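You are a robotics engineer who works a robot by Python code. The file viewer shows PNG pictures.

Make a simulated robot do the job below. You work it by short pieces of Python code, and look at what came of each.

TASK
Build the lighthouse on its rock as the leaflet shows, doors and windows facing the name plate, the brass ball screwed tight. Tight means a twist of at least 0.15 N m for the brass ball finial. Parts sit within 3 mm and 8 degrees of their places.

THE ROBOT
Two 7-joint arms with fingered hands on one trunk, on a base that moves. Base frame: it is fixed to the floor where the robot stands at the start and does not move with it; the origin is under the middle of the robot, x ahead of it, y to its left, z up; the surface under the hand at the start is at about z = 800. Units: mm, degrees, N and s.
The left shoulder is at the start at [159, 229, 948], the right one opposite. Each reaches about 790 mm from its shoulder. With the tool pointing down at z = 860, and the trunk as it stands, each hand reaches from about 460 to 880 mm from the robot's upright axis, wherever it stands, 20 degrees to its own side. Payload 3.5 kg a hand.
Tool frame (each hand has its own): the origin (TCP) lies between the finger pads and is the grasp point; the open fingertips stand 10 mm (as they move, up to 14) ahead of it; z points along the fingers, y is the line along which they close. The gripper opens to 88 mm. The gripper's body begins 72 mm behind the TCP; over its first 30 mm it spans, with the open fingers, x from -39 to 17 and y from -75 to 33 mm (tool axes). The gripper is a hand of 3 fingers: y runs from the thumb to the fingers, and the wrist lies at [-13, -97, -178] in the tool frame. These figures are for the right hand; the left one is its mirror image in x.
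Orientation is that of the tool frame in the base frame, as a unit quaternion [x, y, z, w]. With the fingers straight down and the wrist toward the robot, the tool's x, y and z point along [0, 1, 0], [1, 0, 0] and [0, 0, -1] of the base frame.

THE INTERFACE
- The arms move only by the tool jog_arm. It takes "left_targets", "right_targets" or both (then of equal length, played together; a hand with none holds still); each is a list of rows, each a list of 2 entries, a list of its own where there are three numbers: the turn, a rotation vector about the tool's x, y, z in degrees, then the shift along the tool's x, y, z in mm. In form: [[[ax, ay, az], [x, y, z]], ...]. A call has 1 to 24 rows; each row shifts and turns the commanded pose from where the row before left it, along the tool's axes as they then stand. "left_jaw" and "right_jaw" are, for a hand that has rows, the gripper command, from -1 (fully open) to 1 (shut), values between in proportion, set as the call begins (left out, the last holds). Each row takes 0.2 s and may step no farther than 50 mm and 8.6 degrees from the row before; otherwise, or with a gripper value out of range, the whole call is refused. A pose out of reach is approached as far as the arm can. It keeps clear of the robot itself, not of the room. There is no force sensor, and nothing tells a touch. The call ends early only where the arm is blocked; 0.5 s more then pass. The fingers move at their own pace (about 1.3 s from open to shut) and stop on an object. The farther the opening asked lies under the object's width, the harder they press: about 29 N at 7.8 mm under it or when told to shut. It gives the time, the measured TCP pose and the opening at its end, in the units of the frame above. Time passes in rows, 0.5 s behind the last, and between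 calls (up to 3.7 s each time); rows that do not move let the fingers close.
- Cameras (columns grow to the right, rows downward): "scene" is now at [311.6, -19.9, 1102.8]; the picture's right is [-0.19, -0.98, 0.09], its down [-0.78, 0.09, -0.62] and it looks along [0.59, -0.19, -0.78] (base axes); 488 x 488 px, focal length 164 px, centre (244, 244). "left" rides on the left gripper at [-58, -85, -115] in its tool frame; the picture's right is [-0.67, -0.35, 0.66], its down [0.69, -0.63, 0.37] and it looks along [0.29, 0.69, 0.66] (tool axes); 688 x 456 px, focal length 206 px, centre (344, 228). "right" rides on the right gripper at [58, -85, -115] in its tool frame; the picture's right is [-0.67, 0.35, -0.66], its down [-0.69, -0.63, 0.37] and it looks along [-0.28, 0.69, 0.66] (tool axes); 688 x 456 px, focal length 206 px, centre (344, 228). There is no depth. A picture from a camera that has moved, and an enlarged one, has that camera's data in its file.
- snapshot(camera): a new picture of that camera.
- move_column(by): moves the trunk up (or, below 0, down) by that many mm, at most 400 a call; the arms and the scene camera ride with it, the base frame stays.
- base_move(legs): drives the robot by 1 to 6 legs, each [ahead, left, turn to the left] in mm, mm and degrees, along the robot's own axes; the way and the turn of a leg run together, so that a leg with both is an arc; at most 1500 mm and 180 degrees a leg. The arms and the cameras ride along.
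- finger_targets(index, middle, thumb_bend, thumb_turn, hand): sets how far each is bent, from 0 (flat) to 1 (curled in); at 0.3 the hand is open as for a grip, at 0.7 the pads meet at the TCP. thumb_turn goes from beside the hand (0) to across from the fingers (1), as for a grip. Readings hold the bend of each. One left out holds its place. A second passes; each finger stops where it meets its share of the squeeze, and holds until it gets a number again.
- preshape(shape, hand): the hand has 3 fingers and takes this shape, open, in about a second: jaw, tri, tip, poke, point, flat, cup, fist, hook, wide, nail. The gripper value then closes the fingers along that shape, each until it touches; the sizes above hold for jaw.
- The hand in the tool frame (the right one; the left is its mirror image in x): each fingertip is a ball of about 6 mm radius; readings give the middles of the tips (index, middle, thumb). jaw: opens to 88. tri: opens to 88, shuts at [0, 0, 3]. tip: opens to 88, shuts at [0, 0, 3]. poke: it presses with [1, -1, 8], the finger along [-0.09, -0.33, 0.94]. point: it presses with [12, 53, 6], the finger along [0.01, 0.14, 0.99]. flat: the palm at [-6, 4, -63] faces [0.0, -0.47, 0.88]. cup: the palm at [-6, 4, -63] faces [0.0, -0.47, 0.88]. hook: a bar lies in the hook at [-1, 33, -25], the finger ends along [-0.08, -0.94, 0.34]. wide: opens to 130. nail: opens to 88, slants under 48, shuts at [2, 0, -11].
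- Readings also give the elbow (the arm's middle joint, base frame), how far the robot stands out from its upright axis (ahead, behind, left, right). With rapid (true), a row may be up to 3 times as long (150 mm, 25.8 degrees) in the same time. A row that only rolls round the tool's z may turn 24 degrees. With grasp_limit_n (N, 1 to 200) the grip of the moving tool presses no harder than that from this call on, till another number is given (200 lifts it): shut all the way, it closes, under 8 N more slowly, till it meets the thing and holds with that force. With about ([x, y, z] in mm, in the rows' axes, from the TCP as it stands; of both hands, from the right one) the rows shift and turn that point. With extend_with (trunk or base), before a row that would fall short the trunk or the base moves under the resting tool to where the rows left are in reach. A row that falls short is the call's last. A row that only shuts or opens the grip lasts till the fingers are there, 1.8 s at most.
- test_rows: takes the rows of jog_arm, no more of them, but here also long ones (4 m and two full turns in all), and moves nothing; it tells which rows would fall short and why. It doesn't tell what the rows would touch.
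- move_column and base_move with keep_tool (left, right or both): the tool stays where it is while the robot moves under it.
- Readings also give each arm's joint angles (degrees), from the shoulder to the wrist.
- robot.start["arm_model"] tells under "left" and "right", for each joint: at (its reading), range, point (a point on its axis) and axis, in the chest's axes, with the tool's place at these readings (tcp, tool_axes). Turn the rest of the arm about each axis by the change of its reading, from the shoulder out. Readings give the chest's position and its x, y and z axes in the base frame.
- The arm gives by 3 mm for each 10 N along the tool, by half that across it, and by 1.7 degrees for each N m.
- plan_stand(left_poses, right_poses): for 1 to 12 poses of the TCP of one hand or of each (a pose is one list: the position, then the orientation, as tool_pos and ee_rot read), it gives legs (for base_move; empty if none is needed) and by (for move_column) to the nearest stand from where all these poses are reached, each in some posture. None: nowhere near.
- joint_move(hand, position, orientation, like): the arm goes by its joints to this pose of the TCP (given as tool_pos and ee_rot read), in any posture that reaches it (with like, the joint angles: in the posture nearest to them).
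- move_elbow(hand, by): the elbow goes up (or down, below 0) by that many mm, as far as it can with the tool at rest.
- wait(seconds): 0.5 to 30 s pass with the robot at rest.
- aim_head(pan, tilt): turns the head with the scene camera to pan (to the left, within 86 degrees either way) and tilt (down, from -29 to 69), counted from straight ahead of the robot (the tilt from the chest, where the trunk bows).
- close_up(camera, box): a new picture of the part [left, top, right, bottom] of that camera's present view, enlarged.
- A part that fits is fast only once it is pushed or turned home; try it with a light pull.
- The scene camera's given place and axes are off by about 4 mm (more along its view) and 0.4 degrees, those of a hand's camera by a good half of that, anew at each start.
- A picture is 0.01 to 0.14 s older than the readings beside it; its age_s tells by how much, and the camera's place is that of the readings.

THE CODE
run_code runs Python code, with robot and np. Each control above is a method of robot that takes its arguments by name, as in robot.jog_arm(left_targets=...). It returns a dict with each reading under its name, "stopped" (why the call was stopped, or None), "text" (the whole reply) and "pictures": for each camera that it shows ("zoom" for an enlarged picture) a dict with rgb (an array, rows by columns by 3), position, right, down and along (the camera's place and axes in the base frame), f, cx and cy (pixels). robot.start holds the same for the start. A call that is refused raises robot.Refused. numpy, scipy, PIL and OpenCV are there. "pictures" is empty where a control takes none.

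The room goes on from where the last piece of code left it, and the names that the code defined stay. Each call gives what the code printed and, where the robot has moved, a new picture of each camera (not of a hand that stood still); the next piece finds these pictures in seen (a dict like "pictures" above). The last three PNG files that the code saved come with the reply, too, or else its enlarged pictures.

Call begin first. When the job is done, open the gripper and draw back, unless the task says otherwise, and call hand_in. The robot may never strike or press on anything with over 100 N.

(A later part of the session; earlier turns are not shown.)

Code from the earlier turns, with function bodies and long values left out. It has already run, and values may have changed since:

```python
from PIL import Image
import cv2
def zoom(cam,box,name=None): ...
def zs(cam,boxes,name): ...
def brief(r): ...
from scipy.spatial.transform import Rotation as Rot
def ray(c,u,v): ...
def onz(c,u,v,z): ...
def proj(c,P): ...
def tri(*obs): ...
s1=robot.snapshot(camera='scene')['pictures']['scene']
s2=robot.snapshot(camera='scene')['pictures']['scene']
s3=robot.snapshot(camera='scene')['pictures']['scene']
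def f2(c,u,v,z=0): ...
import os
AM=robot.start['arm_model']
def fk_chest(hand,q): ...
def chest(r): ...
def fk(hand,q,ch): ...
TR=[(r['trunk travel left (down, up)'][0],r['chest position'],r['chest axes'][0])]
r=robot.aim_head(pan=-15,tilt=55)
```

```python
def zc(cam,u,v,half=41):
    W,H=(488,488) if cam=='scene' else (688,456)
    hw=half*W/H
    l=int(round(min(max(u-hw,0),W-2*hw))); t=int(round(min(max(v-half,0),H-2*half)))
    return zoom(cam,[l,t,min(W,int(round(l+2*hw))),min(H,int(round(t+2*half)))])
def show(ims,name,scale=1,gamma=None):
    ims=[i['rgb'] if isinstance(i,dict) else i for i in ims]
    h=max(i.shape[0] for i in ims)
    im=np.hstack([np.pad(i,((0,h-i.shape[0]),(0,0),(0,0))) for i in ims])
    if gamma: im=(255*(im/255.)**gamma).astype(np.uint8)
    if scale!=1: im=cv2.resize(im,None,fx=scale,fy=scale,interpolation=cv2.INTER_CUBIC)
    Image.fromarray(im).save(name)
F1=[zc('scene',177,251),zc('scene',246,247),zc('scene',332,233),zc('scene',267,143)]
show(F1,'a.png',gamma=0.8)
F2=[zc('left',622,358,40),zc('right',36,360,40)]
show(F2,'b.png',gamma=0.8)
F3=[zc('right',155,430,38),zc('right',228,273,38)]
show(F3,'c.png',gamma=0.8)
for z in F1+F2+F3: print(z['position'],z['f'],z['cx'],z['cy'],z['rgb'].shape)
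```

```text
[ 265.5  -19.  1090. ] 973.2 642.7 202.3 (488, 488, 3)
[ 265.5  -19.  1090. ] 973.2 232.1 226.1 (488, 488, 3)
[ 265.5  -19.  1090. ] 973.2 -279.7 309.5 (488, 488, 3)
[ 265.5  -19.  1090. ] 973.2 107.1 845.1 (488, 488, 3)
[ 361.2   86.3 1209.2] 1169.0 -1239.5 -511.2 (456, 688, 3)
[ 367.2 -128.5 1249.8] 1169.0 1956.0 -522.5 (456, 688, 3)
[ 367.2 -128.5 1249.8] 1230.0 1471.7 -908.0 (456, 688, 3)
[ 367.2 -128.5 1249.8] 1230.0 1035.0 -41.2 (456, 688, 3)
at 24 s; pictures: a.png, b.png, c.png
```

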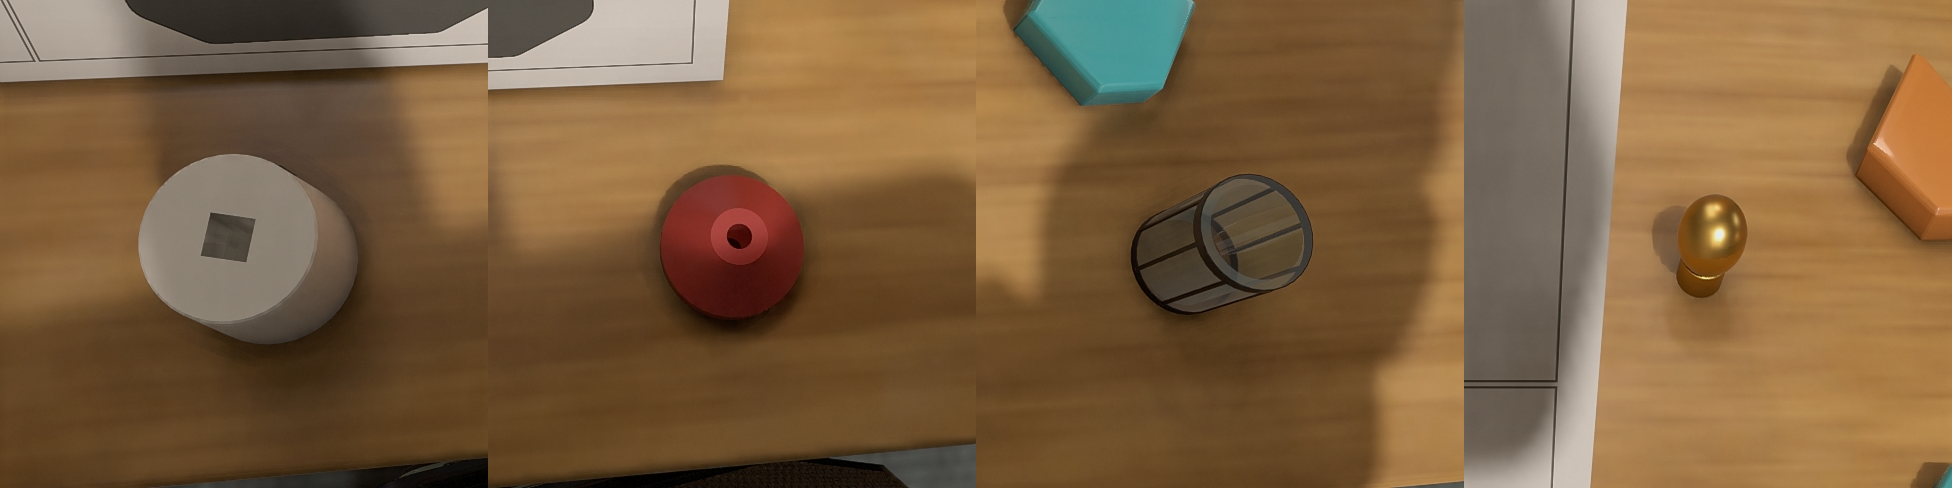

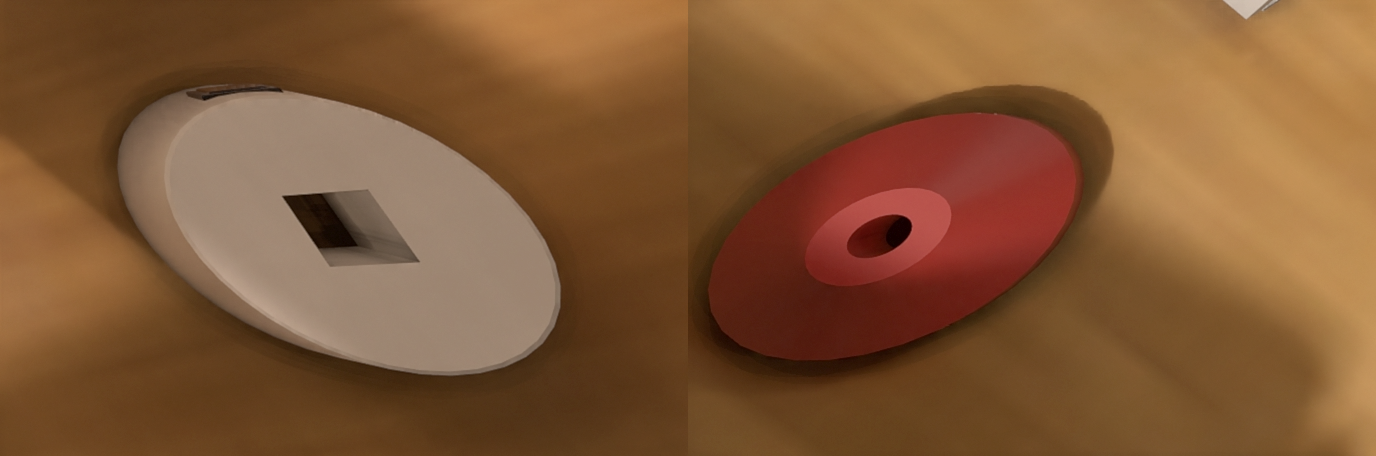

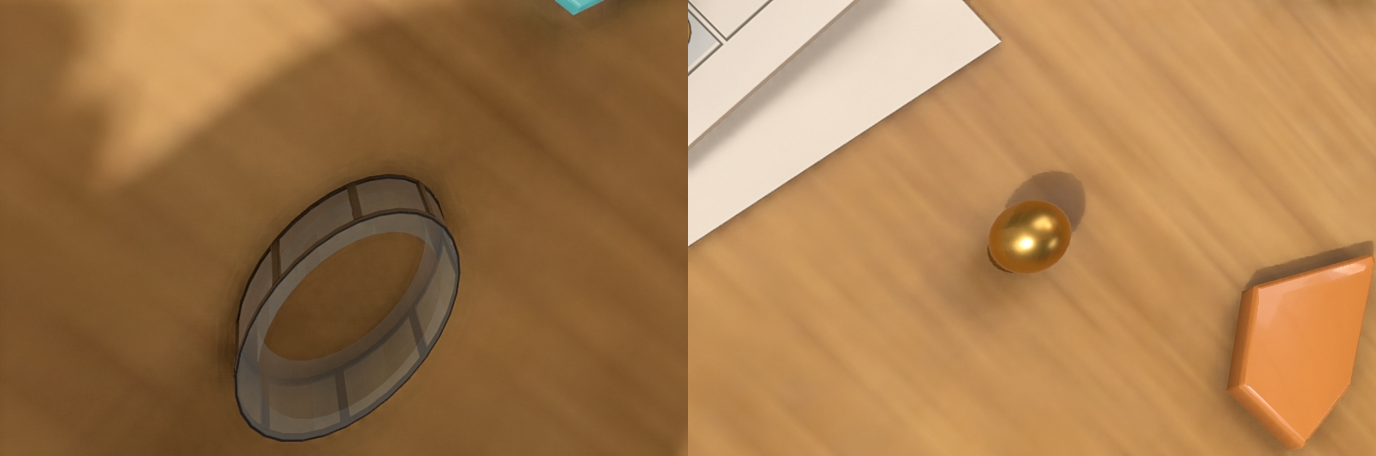

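```python
np.set_printoptions(precision=2,suppress=True,linewidth=160)
a=F1[0];b=F2[0]
cs=[tri((a,210,212),(b,283,196)),tri((a,256,219),(b,369,189)),tri((a,247,262),(b,419,262)),tri((a,201,256),(b,331,266))]
for c in cs: print(c)
P=np.array([c[0] for c in cs]);print(np.linalg.norm(P-np.roll(P,1,0),axis=1))
zt=P[:,2].mean()
def circ(c,pts,z):
    P=np.array([onz(c,u,v,z)[:2] for u,v in pts])
    A=np.c_[2*P,np.ones(len(P))];s=np.linalg.lstsq(A,(P**2).sum(1),rcond=None)[0]
    return s[:2],np.sqrt(s[2]+s[:2]@s[:2])
print('top',circ(a,[(138,244),(234,154),(318,232),(222,324)],zt))
for z in [780,785,790,795,800]: print(z,circ(a,[(358,256),(268,344),(330,318),(340,207)],z),circ(b,[(118,163),(135,113),(140,228),(185,90)],z))
print('roof',tri((F1[1],739-488,236),(F2[1],879-688,236)))
print('glass top',tri((F1[2],1254-976,233),(F3[0],348,325)))
print('ball',tri((F1[3],1712-1464,235),(F3[1],1029-688,237)))
print('leaflet corner',tri((F1[1],724-488,80),(F2[1],1247-688,19)))
```

```text
(array([328.9 ,  49.73, 837.12]), [1.5, 1.5])
(array([325.  ,  39.37, 835.77]), [1.5, 1.5])
(array([314.74,  43.48, 835.2 ]), [1.6, 1.6])
(array([318.59,  53.62, 836.64]), [1.7, 1.7])
[11.03 11.15 11.07 10.94]
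top (array([320.49,  47.51]), np.float64(21.817963797511595))
780 (array([323.13,  50.95]), np.float64(25.935000755936628)) (array([323.28,  44.77]), np.float64(23.371437045791247))
785 (array([322.2 ,  49.82]), np.float64(25.516694292130154)) (array([323.72,  45.26]), np.float64(23.099169605839055))
790 (array([321.27,  48.69]), np.float64(25.098387828325734)) (array([324.16,  45.74]), np.float64(22.82690216588374))
795 (array([320.34,  47.56]), np.float64(24.680081364518163)) (array([324.6 ,  46.23]), np.float64(22.554634725926483))
800 (array([319.41,  46.44]), np.float64(24.261774900715373)) (array([325.04,  46.71]), np.float64(22.282367285972754))
roof (array([307.87, -64.35, 813.01]), [2.3, 2.3])
glass top (array([ 296.47, -222.03,  833.32]), [3.5, 3.5])
ball (array([ 501.63, -154.08,  817.09]), [2.1, 2.1])
leaflet corner (array([359.77, -74.28, 797.79]), [2.2, 2.2])
at 24 s; pictures: none, as the robot has not moved
```

```python
ST={'r':r}
def upd(r):
    ST['r']=r
    if r.get('stopped'): print('STOPPED:',r['stopped'])
    return r
def pose(h,r=None):
    r=r or ST['r']
    return np.array(r[h+'_tool_pos'],float),Rot.from_quat(r[h+'_ee_rot']).as_matrix()
def rows_between(p0,R0,p1,R1,step=25,astep=6,n=None):
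    rv=Rot.from_matrix(R0.T@R1).as_rotvec()
    n=n or max(1,int(np.ceil(max(np.linalg.norm(p1-p0)/step,np.degrees(np.linalg.norm(rv))/astep))))
    rows=[];R=R0
    for i in range(n):
        rows.append([np.degrees(rv/n).tolist(),(R.T@(p1-p0)/n).tolist()])
        R=R@Rot.from_rotvec(rv/n).as_matrix()
    return rows
def jog(h,rows,jaw=None,**kw):
    for i in range(0,len(rows),24):
        a={h+'_targets':rows[i:i+24]}
        if jaw is not None: a[h+'_jaw']=jaw
        r=upd(robot.jog_arm(**a,**kw))
        if r['stopped']: break
    return r
def goto(h,p,R=None,step=25,astep=6,jaw=None,quiet=False,**kw):
    p0,R0=pose(h); R=R0 if R is None else R; p=np.asarray(p,float)
    r=jog(h,rows_between(p0,R0,p,R,step,astep),jaw,**kw)
    p1,R1=pose(h)
    if not quiet: print(h,'at',p1,'err',p1-p,'rot err',np.degrees(Rot.from_matrix(R1@R.T).as_rotvec()),'w',r[h+'_gripper_width'],'q',r[h+'_joint angles'],'elbow',r[h+'_elbow'])
    return r
def test(h,p,R=None):
    p0,R0=pose(h); R=R0 if R is None else R
    rows=rows_between(p0,R0,np.asarray(p,float),R,n=12)
    return robot.test_rows(**{h+'_targets':rows})
Z0=[[0,0,0],[0,0,0]]
r=upd(robot.base_move(legs=[[-250,0,0]])); print(r['text'])
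r=upd(robot.aim_head(pan=10,tilt=10))
t=test('right',pose('right')[0]+[0,0,-100]); print(t)
```

```text
time: 26.0
left_tool_pos: [202.5, 144.5, 1091.3]
left_ee_rot: [0.706, 0.709, -0.003, -0.001]
left_gripper_width: 87.5
left_shape: jaw
left_bend: [0.3, 0.3, 0.3, 0.97]
left_fingertips: [[-5.4, 49.7, 1.7], [8.9, 50.0, 3.3], [-0.1, -50.0, 1.1]]
left_joint angles: [168.5, 77.4, -85.1, 112.7, 150.4, -120.2, 111.9]
left_elbow: [29.2, 413.8, 1163.1]
right_tool_pos: [208.4, -183.4, 1135.0]
right_ee_rot: [0.707, 0.707, -0.002, -0.003]
right_gripper_width: 87.6
right_shape: jaw
right_bend: [0.3, 0.3, 0.3, 0.97]
right_fingertips: [[5.3, 48.8, 1.9], [-8.6, 49.2, 3.1], [-0.2, -49.4, 0.5]]
right_joint angles: [166.2, 79.9, -78.8, 104.0, -120.7, 132.9, -167.7]
right_elbow: [29.9, -419.2, 1156.6]
trunk travel left (down, up): [-49.0, 405.0]
robot x, y, heading: [-250.0, -1.5, 0.1]
stands out: [521.0, 248.0, 474.0, 491.0]
chest position: [-147.0, -0.8, 946.0]
chest axes: [[0.9064, 0.0015, -0.4224], [-0.0016, 1.0, 0.0001], [0.4224, 0.0006, 0.9064]]
head pan, tilt: [-15.1, 55.1]
{'stopped': None, 'text': 'every row is in reach\nright fingertips at the last pose, as now bent (base frame): [[252.0, -180.0, 1036.0], [253.0, -194.0, 1035.0], [153.0, -185.0, 1037.0]]', 'every row is in reach': '', 'right fingertips at the last pose, as now bent (base frame)': [[252.0, -180.0, 1036.0], [253.0, -194.0, 1035.0], [153.0, -185.0, 1037.0]], 'pictures': {}}
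at 28 s; pictures: scene, right, left
```

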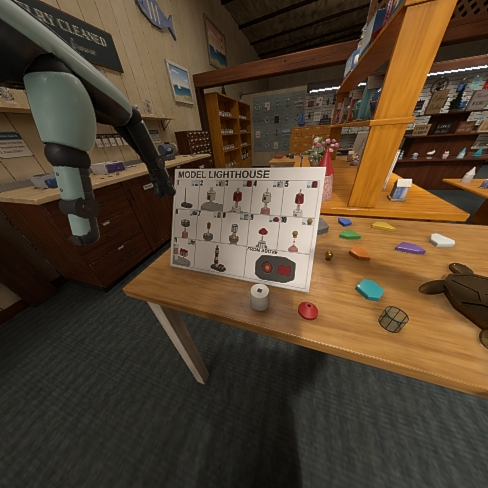

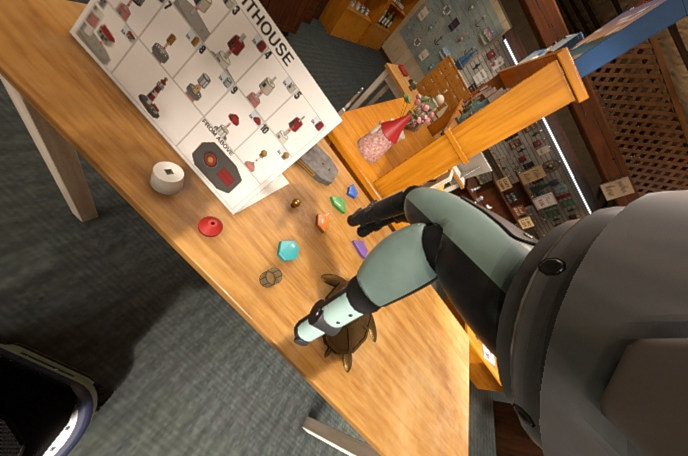

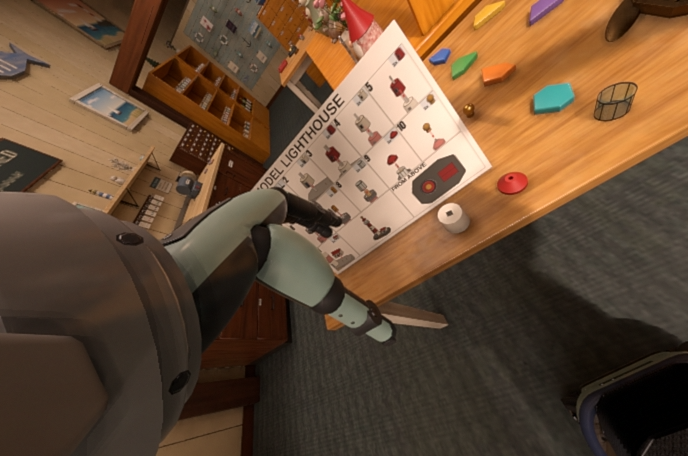

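```python
def Rtool(hand,psi,theta,roll=0):
    # psi: heading of tool z; theta: pitch below horizontal; thumb toward the inside (right hand: left)
    ps,th=np.radians([psi,theta])
    f=np.array([np.cos(ps),np.sin(ps),0]);l=np.array([-np.sin(ps),np.cos(ps),0]);up=np.array([0,0,1.])
    z=f*np.cos(th)-up*np.sin(th); y=-l if hand=='right' else l
    R=np.c_[np.cross(y,z),y,z]
    return R@Rot.from_rotvec([0,0,np.radians(roll)]).as_matrix()
TRt=np.array([-t[0] for t in TR])[::-1];TRx=np.array([t[1][0]+0.8 for t in TR])[::-1];TRz=np.array([t[1][2] for t in TR])[::-1];TRp=np.array([np.arcsin(-t[2][2]) for t in TR])[::-1]
TRt=np.r_[0,TRt,454];TRx=np.r_[129,TRx,-27];TRz=np.r_[885,TRz,1378];TRp=np.r_[0.53,TRp,0]
def chest_at(x,y,hd,t):
    Rz=Rot.from_euler('z',hd,degrees=True).as_matrix()
    return np.array([x,y,0])+Rz@np.array([np.interp(t,TRt,TRx),0,np.interp(t,TRt,TRz)]),Rz@Rot.from_euler('y',np.interp(t,TRt,TRp)).as_matrix()
_AP={h:(np.array(AM[h]['point']),np.array(AM[h]['axis'])/np.linalg.norm(AM[h]['axis'],axis=1)[:,None],np.array(AM[h]['at']),np.array(AM[h]['range'])) for h in AM}
def _rod(a,t):
    K=np.array([[0,-a[2],a[1]],[a[2],0,-a[0]],[-a[1],a[0],0]]);return np.eye(3)+np.sin(t)*K+(1-np.cos(t))*K@K
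def fk_chest(hand,q):
    P,A,at,_=_AP[hand]; R=np.eye(3); t=np.zeros(3); pts=np.zeros((7,3));axs=np.zeros((7,3))
    for i in range(7):
        pts[i]=R@P[i]+t; axs[i]=R@A[i]
        Ri=_rod(A[i],np.radians(q[i]-at[i])); t=R@(P[i]-Ri@P[i])+t; R=R@Ri
    return R@np.array(AM[hand]['tcp'])+t, R@np.array(AM[hand]['tool_axes']).T, pts, axs
def ik(hand,p,R,ch,q0,it=60,center=0.0):
    c,C=ch; pc=C.T@(p-c); Rc=C.T@R; q=np.array(q0,float); rg=_AP[hand][3]; lo,hi=rg[:,0]+2,rg[:,1]-2
    for k in range(it):
        pp,RR,pts,axs=fk_chest(hand,q)
        e=np.r_[pc-pp,200*cv2.Rodrigues(Rc@RR.T)[0].ravel()]
        if np.linalg.norm(e)<0.3 and (center==0 or k>it*0.7): return q,True
        J=np.r_[np.cross(axs,pp-pts).T,200*axs.T]
        w=np.ones(7)
        for _ in range(3):
            Jw=J*w; Ji=Jw.T@np.linalg.inv(Jw@Jw.T+100*np.eye(6)); dq=np.degrees(Ji@e)*w
            if center and k<it*0.7:
                s=(q-(lo+hi)/2)/((hi-lo)/2); g=-center*s**5*w
                dq=dq+(g-np.linalg.pinv(Jw)@(Jw@g))*w
            bad=((q<=lo)&(dq<0))|((q>=hi)&(dq>0))
            if not bad.any(): break
            w[bad]=0
        m=np.abs(dq).max(); 
        if m>15: dq*=15/m
        q=np.clip(q+dq,lo,hi)
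    return q,bool(np.linalg.norm(e)<2)
def margin(hand,q):
    rg=_AP[hand][3]; return np.minimum(q-rg[:,0],rg[:,1]-q).min()
rng=np.random.default_rng(0)
def iks(hand,p,R,ch,n=12):
    rg=_AP[hand][3];out=[]
    for i in range(n):
        q0=rng.uniform(rg[:,0]*0.8,rg[:,1]*0.8); q0[:4]=np.array([70,45,-30,80])+rng.normal(0,25,4)
        q,ok=ik(hand,p,R,ch,np.clip(q0,rg[:,0]+3,rg[:,1]-3),it=50,center=30)
        if ok and all(np.abs(q-o).max()>25 for o in out): out.append(q)
    return sorted(out,key=lambda q:-margin(hand,q))
import time;t0=time.time()
np.set_printoptions(precision=0)
for h,sg in [('right',1),('left',-1)]:
  for t,z in [(150,1090),(150,850)]:
    for psi in [0,45,90]:
        ch=chest_at(0,0,0,t)
        s=iks(h,np.array([620,0,z]),Rtool(h,sg*psi,45),ch,8)
        print(h,t,z,psi,[(q,round(margin(h,q)),fk(h,q,ch)[2][3]) for q in s[:3]])
print(time.time()-t0)
```

```text
right 150 1090 0 [(array([ 147.,   18., -116.,   69., -123.,  114.,  -46.]), 23, array([ 328., -136., 1267.])), (array([  95.,  -21.,    5.,   68.,   51.,  155., -141.]), 2, array([ 333.,  -44., 1008.])), (array([  95.,  -21.,    5.,   68.,    3., -154.,  170.]), 2, array([ 333.,  -44., 1007.]))]
right 150 1090 45 [(array([  87.,   18.,  -26.,   98.,  137.,  143., -130.]), 21, array([ 401., -224., 1005.])), (array([  81.,  -11.,    1.,   97.,   27., -137.,  125.]), 12, array([ 351., -104.,  951.])), (array([  96.,   31.,  -42.,   98.,   79., -131.,  170.]), 2, array([ 407., -272., 1065.]))]
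right 150 1090 90 [(array([ 91.,  45., -39.,  92.,  91., -80., 101.]), 52, array([ 388., -344., 1064.])), (array([ 117.,   58.,  -81.,   93., -104.,   47., -107.]), 51, array([ 356., -367., 1184.]))]
right 150 850 0 [(array([ 109.,   12., -100.,   70.,  103., -125., -127.]), 35, array([ 399., -153., 1080.])), (array([ 124.,    6., -124.,   70., -128.,  101.,  -17.]), 23, array([ 376., -107., 1137.])), (array([ 87.,  10., -67.,  70., 130., 157., -80.]), 7, array([ 386., -173.,  975.]))]
right 150 850 45 [(array([ 47.,  -3., -21.,  99.,   9., -98., 122.]), 20, array([ 267., -181.,  816.])), (array([ 118.,   32., -117.,  100.,   59.,  -76., -156.]), 16, array([ 401., -241., 1150.])), (array([ 124.,   28., -124.,  100., -159.,   70.,  -10.]), 5, array([ 394., -217., 1173.]))]
right 150 850 90 [(array([ 68.,  42., -52.,  94.,  61., -50.,  95.]), 50, array([ 351., -364.,  947.])), (array([ 53.,  21., -22.,  93.,  60., -73.,  77.]), 44, array([ 313., -295.,  854.])), (array([  82.,   49.,  -73.,   94., -142.,   36.,  -91.]), 22, array([ 370., -373., 1015.]))]
left 150 1090 0 [(array([ 147.,   18., -116.,   69., -123.,  114.,  -46.]), 23, array([ 328.,  136., 1267.])), (array([  95.,  -21.,    5.,   68.,    3., -154.,  170.]), 2, array([ 333.,   44., 1008.])), (array([  95.,  -21.,    5.,   67.,   51.,  155., -141.]), 2, array([ 333.,   44., 1008.]))]
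left 150 1090 45 [(array([ 138.,   46., -102.,   99., -135.,   80.,  -51.]), 29, array([ 343.,  285., 1263.])), (array([  81.,  -14.,    3.,   97.,   23., -135.,  121.]), 9, array([345.,  93., 950.])), (array([  96.,   31.,  -42.,   98.,   79., -131.,  170.]), 2, array([ 407.,  272., 1065.]))]
left 150 1090 90 [(array([ 88.,  41., -32.,  92.,  89., -86., 101.]), 52, array([ 391.,  332., 1045.])), (array([ 156.,   42., -145.,   92., -149.,  -13.,    2.]), 2, array([ 293.,  265., 1320.]))]
left 150 850 0 [(array([ 109.,   12., -100.,   70.,  103., -125., -127.]), 35, array([ 398.,  153., 1080.])), (array([ 124.,    6., -124.,   70., -128.,  101.,  -17.]), 23, array([ 376.,  107., 1137.])), (array([  63.,  -15.,  -22.,   69.,   81.,  136., -100.]), 8, array([298., 102., 877.]))]
left 150 850 45 [(array([  50.,    5.,  -27.,   99.,  133.,  102., -112.]), 28, array([288., 212., 826.])), (array([ 47.,  -3., -21.,  99.,   8., -98., 122.]), 20, array([267., 181., 816.])), (array([ 118.,   32., -117.,  100.,   59.,  -76., -156.]), 16, array([ 401.,  241., 1150.]))]
left 150 850 90 [(array([ 68.,  42., -51.,  94.,  61., -50.,  94.]), 50, array([351., 363., 946.])), (array([ 55.,  25., -26.,  93.,  60., -70.,  80.]), 48, array([319., 309., 866.])), (array([  82.,   49.,  -73.,   94., -142.,   37.,  -91.]), 22, array([ 369.,  373., 1013.]))]
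4.7598960399627686
at 28 s; pictures: none, as the robot has not moved
```

```python
np.set_printoptions(precision=1)
def jmove(h,p,R,like=None):
    kw={} if like is None else {'like':[float(x) for x in like]}
    r=upd(robot.joint_move(hand=h,position=[float(x) for x in p],orientation=Rot.from_matrix(R).as_quat().tolist(),**kw))
    p1,R1=pose(h)
    print(h,'at',p1,'err',p1-p,'rot err',np.degrees(Rot.from_matrix(R1@R.T).as_rotvec()),'q',r[h+'_joint angles'],'elbow',r[h+'_elbow'])
    return r
r=upd(robot.move_column(by=100)); brief(r)
ch=chest(r)
for h,p,psi in [('right',[280,-200,1130],60),('left',[280,300,1130],-50)]:
    R=Rtool(h,psi,40); q,ok=ik(h,np.array(p,float),R,ch,[90,45,-40,92,90,-80,100],center=30); print(q,ok)
    jmove(h,np.array(p,float),R,q)
```

```text
{'time': 29.3, 'stopped': None, 'left_tool_pos': [201.7, 144.6, 1191.2], 'left_ee_rot': [0.707, 0.708, -0.003, -0.003], 'left_gripper_width': 87.5, 'right_tool_pos': [207.1, -184.6, 1234.6], 'right_ee_rot': [0.707, 0.707, 0.0, -0.001], 'right_gripper_width': 87.6, 'trunk travel left (down, up)': [-149.0, 305.0], 'robot x, y, heading': [-249.7, -1.5, 0.1], 'chest position': [-200.2, 1.0, 1065.7]}
[ 86.7  93.2 -39.  126.5  95.8 -75.5 134.9] True
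right at [ 279.1 -199.7 1131.1] err [-0.9  0.3  1.1] rot err [ 0.1 -0.2  0.3] q [86.0, 93.5, -38.4, 127.3, 95.5, -75.2, 135.3] elbow [-30.4, -506.9, 1150.7]
[ 52.4 107.9 -10.9 122.5  98.  -66.  127.7] True
left at [ 281.   299.5 1129.1] err [ 1.  -0.5 -0.9] rot err [-0.2  0.1 -0.2] q [53.9, 110.7, -13.8, 122.8, 98.7, -62.7, 126.7] elbow [-110.7, 515.1, 1177.6]
at 38 s; pictures: scene, right, left
```

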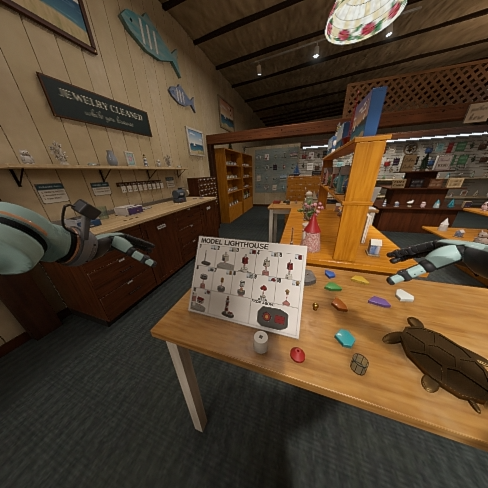

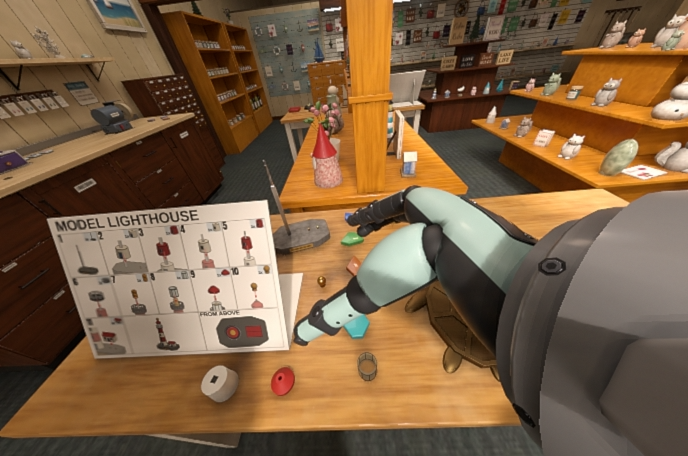

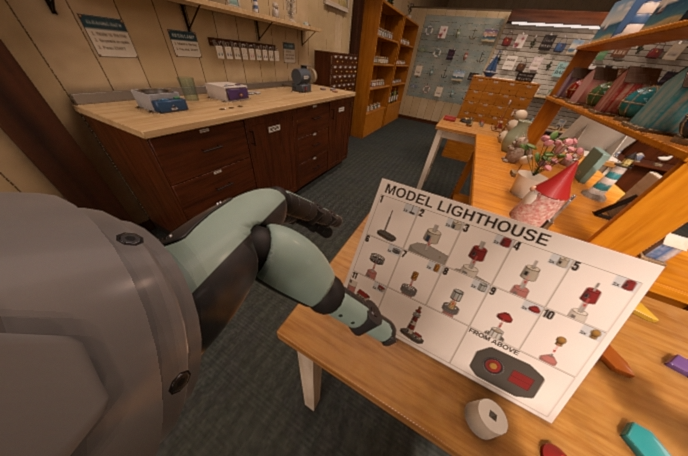

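```python
CAL=[]
LC=np.array([[578,325,1052],[514,-97,1050],[360,-74,798],[426,348,798.]])
def calshot(cam):
    b=robot.snapshot(camera=cam)['pictures'][cam]
    uv=proj(b,LC); H,W=b['rgb'].shape[:2]
    w=(LC-b['position'])@b['along']
    if (w<20).any(): CAL.append((cam,b,b)); return
    lo=np.clip(uv.min(0)-5,0,[W,H]);hi=np.clip(uv.max(0)+5,0,[W,H])
    if (hi-lo).min()<40: print('not in view');return
    z=zoom(cam,[int(lo[0]),int(lo[1]),int(hi[0]),int(hi[1])])
    CAL.append((cam,b,z))
def ok_rows(t): return 'every row is in reach' in t['text']
goto('left',[230,480,1130],Rtool('left',-50,40))
calshot('right');calshot('left')
for p,psi,th,ro in [([330,-100,1060],60,30,0),([330,-20,1020],40,15,0),([340,60,1040],70,35,0),([350,100,1060],95,50,0),([330,50,1080],70,35,35),([330,0,1080],50,20,60),([300,-50,1100],50,30,0),([330,-20,1060],60,30,-35),([330,0,1100],60,45,-60),([360,-50,1120],65,70,-20),([280,-100,1020],30,5,10),([330,-200,1020],75,15,0)]:
    R=Rtool('right',psi,th,ro); t=test('right',p,R)
    if not ok_rows(t): print('skip',p,psi,th,ro,t['text'][:200]); continue
    goto('right',p,R); calshot('right')
ims=[cv2.resize(c[1]['rgb'],(344,228)) for c in CAL if c[0]=='right']
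while len(ims)%4: ims.append(ims[0]*0)
Image.fromarray(np.vstack([np.hstack(ims[i:i+4]) for i in range(0,len(ims),4)])).save('a.png')
```

```text
left at [ 226.5  480.4 1130.6] err [-3.5  0.4  0.6] rot err [-0.  -0.1  0.2] w 87.5 q [81.1, 134.8, -63.2, 107.8, 140.0, -41.1, 61.1] elbow [-226.0, 494.8, 1205.2]
right at [ 331.2 -100.9 1060.4] err [ 1.2 -0.9  0.4] rot err [-0.1  0.  -0.2] w 87.8 q [81.2, 69.5, -46.0, 126.2, 64.0, -78.2, 156.0] elbow [66.6, -456.2, 1073.5]
right at [ 330.1  -19.4 1019. ] err [ 0.1  0.6 -1. ] rot err [-0.4  0.3  0.1] w 87.8 q [63.1, 25.4, -38.8, 123.5, 27.4, -115.9, 172.9] elbow [99.5, -293.3, 896.5]
right at [ 339.9   60.5 1040.4] err [-0.1  0.5  0.4] rot err [ 0.2 -0.1 -0. ] w 87.8 q [74.2, 20.7, -28.3, 109.1, 56.1, -104.5, 135.5] elbow [131.7, -258.3, 941.9]
right at [ 349.1   98.  1059.6] err [-0.9 -2.  -0.4] rot err [-0.1 -0.2  0.3] w 87.8 q [87.8, 20.4, -27.6, 87.6, 78.6, -98.0, 101.5] elbow [155.8, -234.7, 1012.8]
right at [ 331.1   49.3 1079.3] err [ 1.1 -0.7 -0.7] rot err [ 0.3 -0.1 -0.2] w 87.8 q [145.0, 46.8, -108.8, 100.2, 106.0, -54.4, 173.0] elbow [73.1, -284.6, 1287.0]
skip [330, 0, 1080] 50 20 60 right hand would fall short: row 12 (row 12: joint 1, 3, 7 at its end (1 is at the shoulder); short by 5.0 mm and 4.0 degrees; another posture of the arm reaches the last pose; with extend_with the ro
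skip [300, -50, 1100] 50 30 0 right hand would fall short: row 4, 5, 6, 7, 8, 9, 10, 11, 12 (row 4: joint 1, 7 at its end (1 is at the shoulder); short by 4.0 mm and 2.0 degrees; another posture of the arm reaches the last pose; w
skip [330, -20, 1060] 60 30 -35 right hand would fall short: row 3, 4, 5, 6, 7, 8, 9 (row 3: joint 1, 3, 7 at its end (1 is at the shoulder); short by 5.0 mm and 3.0 degrees; another posture of the arm reaches the last pose; with ex
right at [ 329.7    1.8 1100.1] err [-0.3  1.8  0.1] rot err [-0.3  0.2  0.2] w 87.8 q [133.0, 66.5, -105.8, 115.5, 23.7, -27.7, 134.1] elbow [65.8, -387.3, 1235.6]
right at [ 359.9  -50.9 1120.9] err [-0.1 -0.9  0.9] rot err [ 0.3 -0.1 -0.4] w 87.8 q [153.6, 54.5, -120.0, 94.9, 113.2, -51.7, 96.5] elbow [37.5, -322.4, 1313.2]
right at [ 279.   -99.5 1019.3] err [-1.   0.5 -0.7] rot err [-0.3 -0.   0.3] w 87.8 q [45.1, 17.1, -28.7, 138.7, 13.2, -120.6, 172.2] elbow [29.8, -281.0, 819.3]
right at [ 329.5 -200.  1020.2] err [-0.5  0.   0.2] rot err [-0.1  0.1 -0.4] w 87.8 q [35.3, 60.9, -3.0, 117.0, 81.0, -46.2, 96.0] elbow [-29.2, -483.8, 934.8]
at 62 s; pictures: scene, right, left, a.png
```

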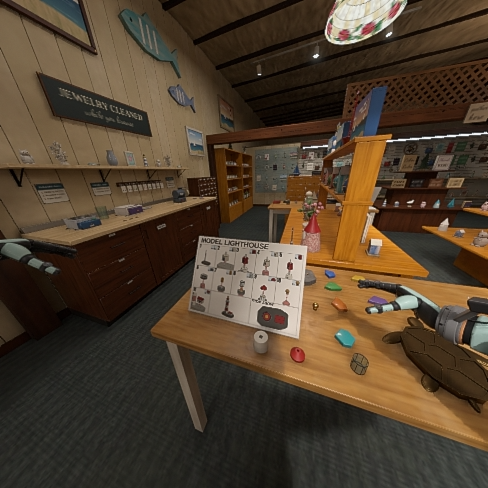

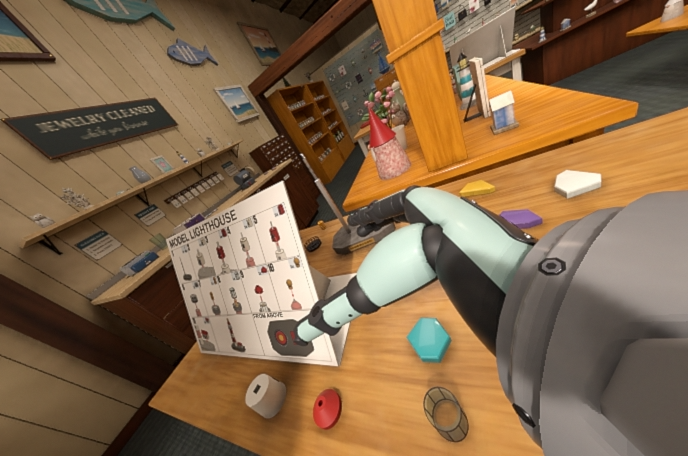

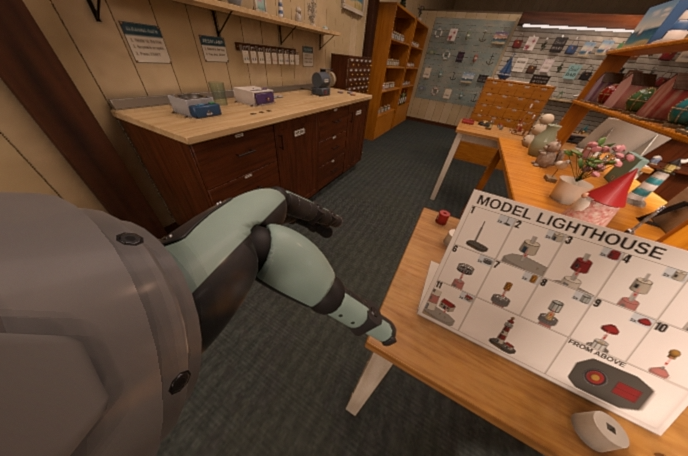

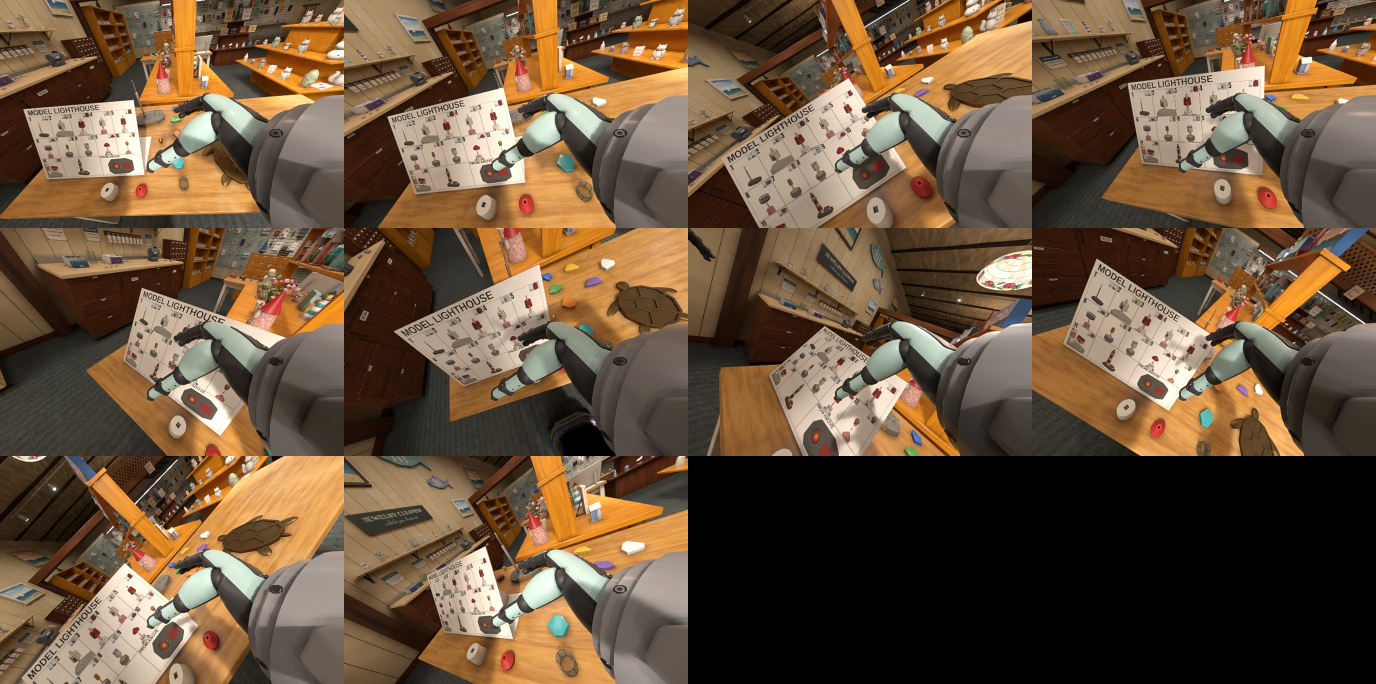

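```python
goto('right',[260,-380,1130],Rtool('right',60,40))
for p,psi,th,ro in [([330,330,1080],-60,35,0),([330,250,1040],-55,20,0),([340,180,1050],-80,35,0),([350,150,1070],-100,50,0),([330,200,1090],-80,35,-25),([330,250,1090],-65,60,0),([330,250,1090],-65,40,40),([350,350,1080],-80,40,60),([370,400,1040],-85,15,10),([360,350,1100],-50,45,0)]:
    R=Rtool('left',psi,th,ro); t=test('left',p,R)
    if not ok_rows(t): print('skip',p,psi,th,ro,t['text'][:200]); continue
    goto('left',p,R); calshot('left')
goto('left',[260,420,1150],Rtool('left',-60,40))
for pan,tilt in [(10,10),(-20,15),(45,15),(15,45),(-15,45),(45,45),(15,-10),(15,25)]:
    upd(robot.aim_head(pan=pan,tilt=tilt)); calshot('scene')
ims=[cv2.resize(c[1]['rgb'],(344,228)) for c in CAL if c[0]!='right']
while len(ims)%4: ims.append(ims[0]*0)
Image.fromarray(np.vstack([np.hstack(ims[i:i+4]) for i in range(0,len(ims),4)])).save('a.png')
```

```text
right at [ 262.6 -381.6 1129.4] err [ 2.6 -1.6 -0.6] rot err [0.5 0.1 0.1] w 87.8 q [12.9, 89.9, 37.8, 109.0, 114.6, -77.6, 95.3] elbow [-114.2, -537.3, 1068.4]
left at [ 330.3  330.  1080.5] err [0.3 0.  0.5] rot err [0.4 0.  0.2] w 87.5 q [67.5, 108.0, -43.7, 112.3, 100.1, -35.4, 96.5] elbow [-97.9, 522.0, 1156.8]
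left at [ 331.1  250.  1039.3] err [ 1.1  0.  -0.7] rot err [-0.4  0.  -0.1] w 87.5 q [58.6, 98.6, -41.2, 127.0, 39.4, -36.6, 162.0] elbow [-65.5, 524.0, 1114.8]
left at [ 339.6  180.1 1051. ] err [-0.4  0.1  1. ] rot err [ 0.1 -0.3  0. ] w 87.5 q [83.0, 88.0, -56.7, 112.8, 95.8, -36.8, 92.9] elbow [-3.0, 498.5, 1119.8]
left at [ 349.3  150.2 1070.6] err [-0.7  0.2  0.6] rot err [ 0.2  0.1 -0.1] w 87.5 q [92.5, 75.1, -55.0, 95.7, 122.9, -62.2, 63.1] elbow [53.0, 457.3, 1122.8]
left at [ 330.6  200.5 1089.2] err [ 0.6  0.5 -0.8] rot err [-0.   0.1  0.3] w 87.5 q [98.2, 88.9, -62.1, 108.7, 113.8, -62.7, 117.4] elbow [-4.5, 490.0, 1155.9]
left at [ 330.8  249.3 1090.2] err [ 0.8 -0.7  0.2] rot err [-0.1  0.2 -0.4] w 87.5 q [102.9, 89.5, -63.0, 110.3, 104.5, -79.0, 108.3] elbow [-9.5, 487.5, 1166.7]
left at [ 329.9  249.9 1089.3] err [-0.1 -0.1 -0.7] rot err [-0.1 -0.2 -0.1] w 87.5 q [73.0, 100.5, -50.7, 112.0, 125.4, -15.6, 23.3] elbow [-66.7, 517.1, 1140.4]
left at [ 350.9  350.6 1080.1] err [0.9 0.6 0.1] rot err [0.2 0.2 0.1] w 87.5 q [57.1, 72.7, -10.4, 66.9, 165.2, -83.7, -15.6] elbow [8.3, 493.4, 1026.8]
left at [ 368.6  397.7 1040.8] err [-1.4 -2.3  0.8] rot err [-0.2  0.2  0. ] w 87.5 q [45.8, 62.2, 8.5, 65.6, 145.1, -79.8, 34.1] elbow [-0.8, 481.6, 967.0]
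left at [ 360.7  350.4 1099.5] err [ 0.7  0.4 -0.5] rot err [ 0.1 -0.4  0.3] w 87.5 q [62.9, 91.5, -21.5, 104.7, 94.2, -74.2, 112.6] elbow [-38.3, 518.2, 1107.6]
left at [ 258.4  418.5 1151.3] err [-1.6 -1.5  1.3] rot err [-0.1 -0.1 -0.4] w 87.5 q [64.9, 128.7, -43.8, 103.9, 149.9, -43.2, 55.1] elbow [-180.4, 496.9, 1215.8]
at 97 s; pictures: scene, right, left, a.png
```

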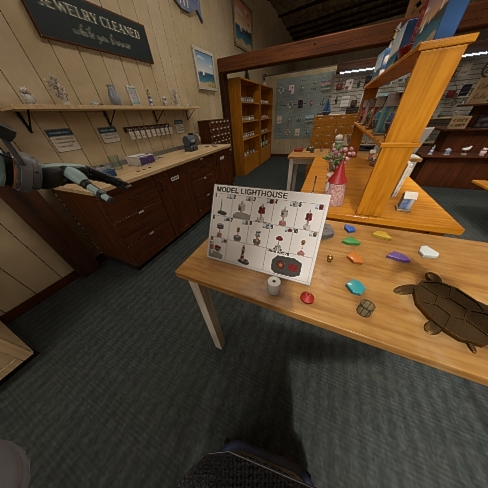

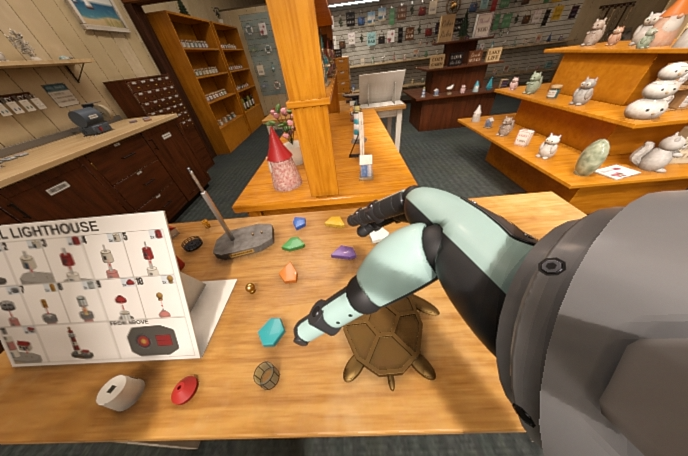

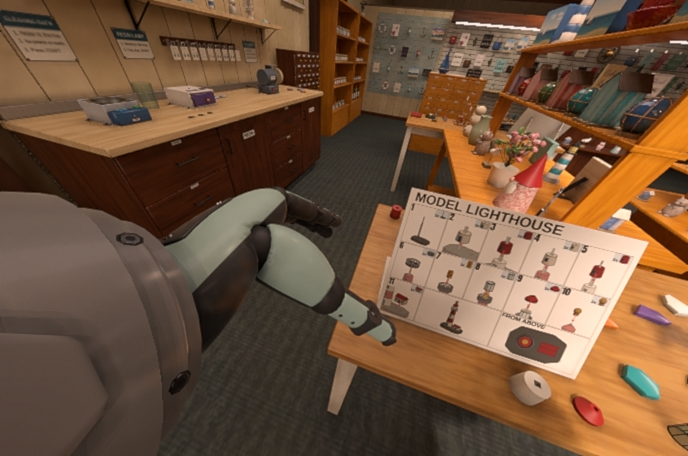

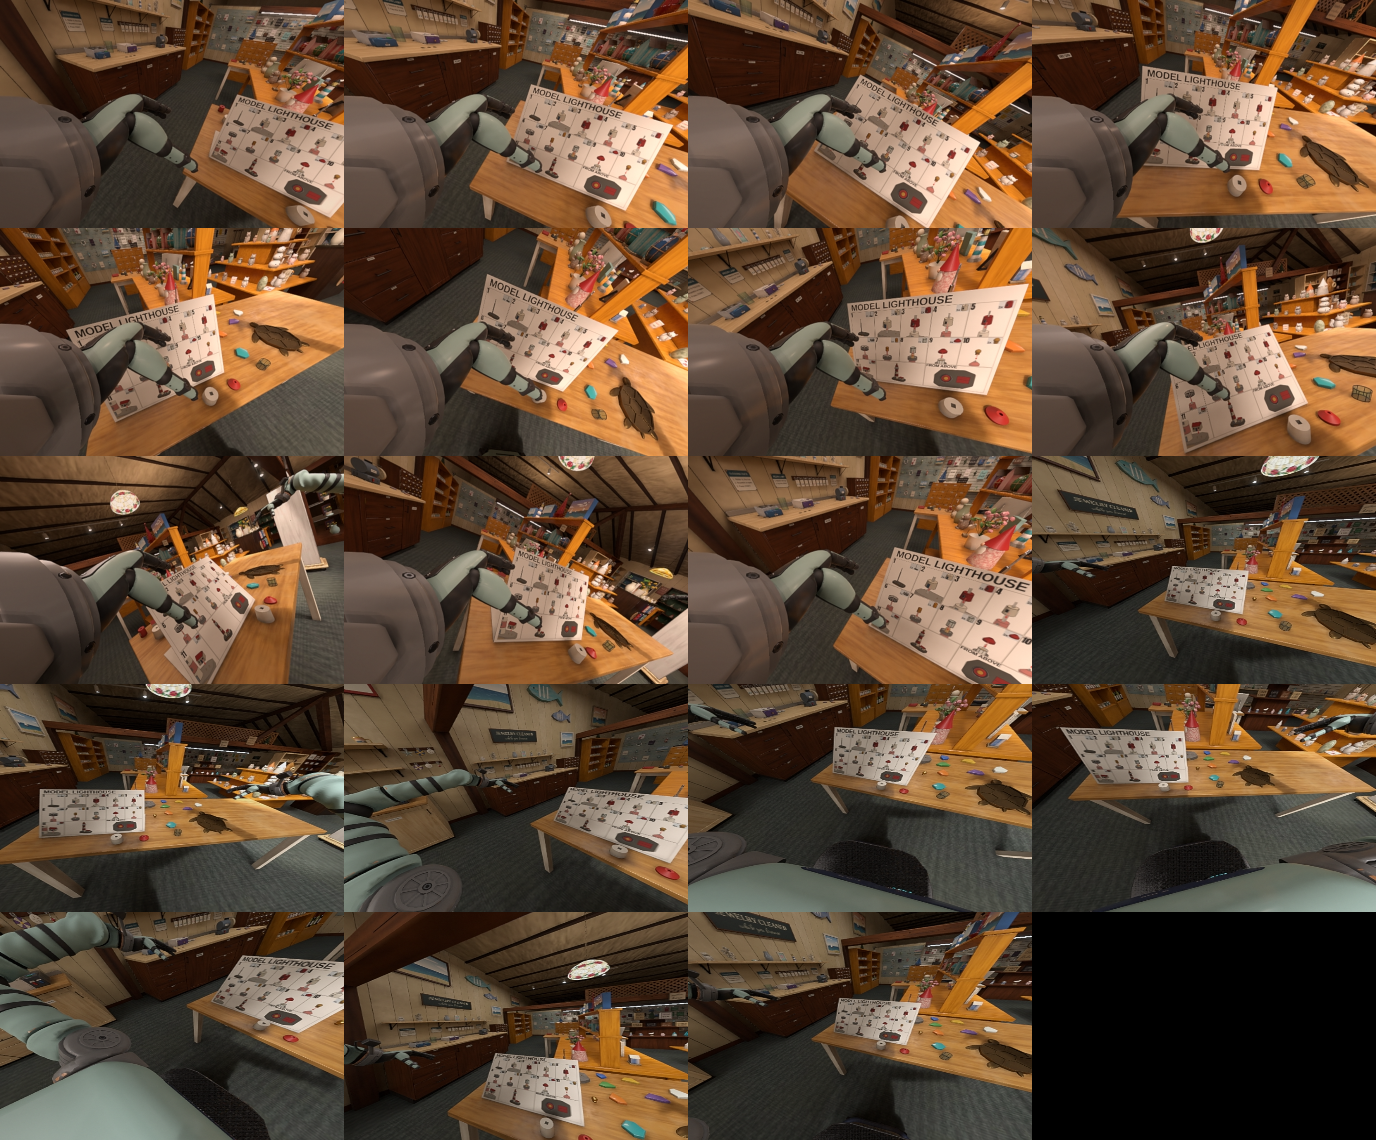

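```python
from scipy.optimize import least_squares
from scipy.sparse import lil_matrix
def camR(c):
    M=np.c_[c['right'],c['down'],c['along']]; U,_,V=np.linalg.svd(M); return U@V
O=LC[0]; ex=(LC[1]-LC[0]+LC[2]-LC[3]);ex/=np.linalg.norm(ex); ey=(LC[3]-LC[0]+LC[2]-LC[1]);ey-=ex*(ey@ex);ey/=np.linalg.norm(ey)
PS=0.6; MG=20
def Hplane(c):
    K=np.array([[c['f'],0,c['cx']-.5],[0,c['f'],c['cy']-.5],[0,0,1]]);R=camR(c)
    return K@R.T@np.c_[ex*PS,ey*PS,O-MG*ex-MG*ey-c['position']]
SZ=(int(470/PS),int(345/PS))
def rect(c,H): return cv2.warpPerspective(cv2.cvtColor(c['rgb'],cv2.COLOR_RGB2GRAY),H,SZ,flags=cv2.INTER_CUBIC|cv2.WARP_INVERSE_MAP)
def nrm(g):
    g=np.log(g.astype(np.float32)+10); return cv2.GaussianBlur(g,(0,0),1.6)-cv2.GaussianBlur(g,(0,0),7)
refc=CAL[-1][2]; ref=rect(refc,Hplane(refc)); refn=nrm(ref)
mask=np.zeros_like(ref);mask[60:-50,55:-55]=255
fp=cv2.goodFeaturesToTrack(cv2.GaussianBlur(ref,(0,0),2),150,0.03,22,mask=mask,blockSize=11).reshape(-1,2).astype(int)
def match(img,S,T=18,thr=0.8):
    n=nrm(img);out=[]
    for k,(x,y) in enumerate(fp):
        if x-T-S<0 or y-T-S<0 or x+T+S+1>SZ[0] or y+T+S+1>SZ[1]: continue
        m=cv2.matchTemplate(n[y-T-S:y+T+S+1,x-T-S:x+T+S+1],refn[y-T:y+T+1,x-T:x+T+1],cv2.TM_CCOEFF_NORMED)
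        j,i=np.unravel_index(m.argmax(),m.shape)
        if m[j,i]<thr or i in(0,2*S) or j in (0,2*S): continue
        dx=.5*(m[j,i-1]-m[j,i+1])/(m[j,i-1]-2*m[j,i]+m[j,i+1]);dy=.5*(m[j-1,i]-m[j+1,i])/(m[j-1,i]-2*m[j,i]+m[j+1,i])
        out.append((k,x+i-S+dx,y+j-S+dy))
    return np.array(out)
OBS=[]
for cam,b,z in CAL:
    H=Hplane(z); m=match(rect(z,H),25,thr=0.7)
    if len(m)<15: print('few',cam);continue
    G,inl=cv2.findHomography(fp[m[:,0].astype(int)].astype(float),m[:,1:],cv2.RANSAC,2.0)
    H=H@G; m=match(rect(z,H),4,thr=0.88)
    G,inl=cv2.findHomography(fp[m[:,0].astype(int)].astype(float),m[:,1:],cv2.RANSAC,0.8); m=m[inl.ravel()>0]
    uv=cv2.perspectiveTransform(m[None,:,1:],H)[0]+.5
    OBS.append((cam,z,m[:,0].astype(int),uv))
print([(o[0][0],len(o[2])) for o in OBS])
show([np.dstack([ref]*3)],'a.png')
cams=['left','right','scene'];nI=len(OBS);nP=len(fp)
XY0=fp*PS-MG
def unpack(x): return x[:18].reshape(3,6),x[18:21],x[21:21+6*nI].reshape(nI,6),x[21+6*nI:].reshape(nP,2)
def res(x):
    off,pl,nz,dxy=unpack(x);ez=np.cross(ex,ey);XY=XY0+dxy
    P=O+XY[:,:1]*ex+XY[:,1:]*ey+(pl[0]+pl[1]*(XY[:,:1]-200)/200+pl[2]*(XY[:,1:]-150)/200)*ez
    out=[]
    for i,(cam,z,k,uv) in enumerate(OBS):
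        o=off[cams.index(cam)];R=camR(z)
        Rn=Rot.from_rotvec(np.radians(nz[i,3:])).as_matrix()
        p=z['position']+R@o[:3]+nz[i,:3]; R=Rn@R@Rot.from_rotvec(np.radians(o[3:])).as_matrix()
        Q=(P[k]-p)@R; out.append(((Q[:,:2]/Q[:,2:]*z['f']+[z['cx'],z['cy']]-uv)/0.3).ravel())
    out.append((nz/np.array([.7,.7,.7,.17,.17,.17])).ravel()); out.append((off/np.array([4,4,4,.5,.5,.5])).ravel()); out.append(dxy.ravel()/100)
    return np.concatenate(out)
x0=np.zeros(21+6*nI+2*nP);t0=time.time()
sol=least_squares(res,x0,method='trf',max_nfev=8,x_scale='jac')
off,pl,nz,dxy=unpack(sol.x);np.set_printoptions(precision=2)
print(time.time()-t0,'rms',np.sqrt((sol.fun**2).mean())*0.3);print(off)
cov=np.linalg.inv(sol.jac.T@sol.jac);print(np.sqrt(np.diag(cov))[:18].reshape(3,6))
for o,n in zip(OBS,nz): print(o[0],n)
```

```text
[('r', 147), ('l', 134), ('r', 140), ('r', 119), ('r', 104), ('r', 84), ('r', 132), ('r', 123), ('r', 148), ('r', 96), ('r', 143), ('l', 135), ('l', 117), ('l', 94), ('l', 86), ('l', 107), ('l', 141), ('l', 125), ('l', 108), ('l', 126), ('l', 119), ('s', 149), ('s', 150), ('s', 146), ('s', 150), ('s', 149), ('s', 138), ('s', 149), ('s', 150)]
33.25062417984009 rms 3.695667235906971
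[[-0.04  0.16 -0.06 -0.02 -0.    0.03]
 [ 0.1   0.22  0.   -0.03  0.01 -0.04]
 [ 0.03 -0.01  0.3   0.    0.   -0.01]]
[[0.42 0.42 0.46 0.07 0.07 0.07]
 [0.4  0.4  0.45 0.07 0.07 0.07]
 [0.44 0.48 0.53 0.08 0.07 0.08]]
right [-0.14 -0.18 -0.41 -0.03  0.04 -0.  ]
left [-0.09  0.08 -0.21  0.01  0.03  0.  ]
right [-0.11 -0.12 -0.29 -0.03  0.04 -0.  ]
right [-0.26  0.06 -0.23 -0.01  0.04  0.01]
right [-0.25  0.03 -0.22 -0.01  0.04  0.01]
right [-0.26 -0.07 -0.31 -0.02  0.04  0.  ]
right [-0.02  0.18  0.12  0.03 -0.    0.03]
right [-0.32 -0.19 -0.42 -0.05  0.05 -0.  ]
right [-0.17 -0.09 -0.33 -0.02  0.03 -0.  ]
right [-0.19 -0.02 -0.25 -0.03  0.04  0.  ]
right [-0.02 -0.31 -0.37 -0.04  0.05 -0.01]
left [-0.1   0.14 -0.3   0.03  0.03  0.  ]
left [-0.16  0.02 -0.23  0.02  0.03 -0.01]
left [-0.2   0.02 -0.2   0.02  0.03 -0.01]
left [-0.19 -0.06 -0.17 -0.    0.03 -0.02]
left [-0.12  0.03 -0.12  0.01  0.02 -0.  ]
left [-0.1  -0.19  0.12 -0.03  0.   -0.03]
left [-0.27  0.15 -0.39  0.04  0.04  0.  ]
left [-0.23  0.36 -0.47  0.06  0.06  0.  ]
left [-0.03  0.31 -0.3   0.04  0.04  0.01]
left [ 0.01  0.11 -0.18  0.02  0.01  0.01]
scene [ 0.17 -0.07  0.11 -0.01 -0.01 -0.01]
scene [ 0.2  -0.3  -0.12 -0.04  0.   -0.03]
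scene [ 0.07  0.17  0.08  0.03 -0.01  0.02]
scene [-0.23  0.08 -0.12  0.    0.01  0.01]
scene [-0.31 -0.21 -0.29 -0.04  0.02 -0.02]
scene [-0.37  0.24 -0.19  0.03  0.02  0.02]
scene [ 0.31 -0.04  0.27  0.   -0.02 -0.01]
scene [ 0.01  0.    0.01  0.   -0.    0.  ]
at 97 s; pictures: a.png
```

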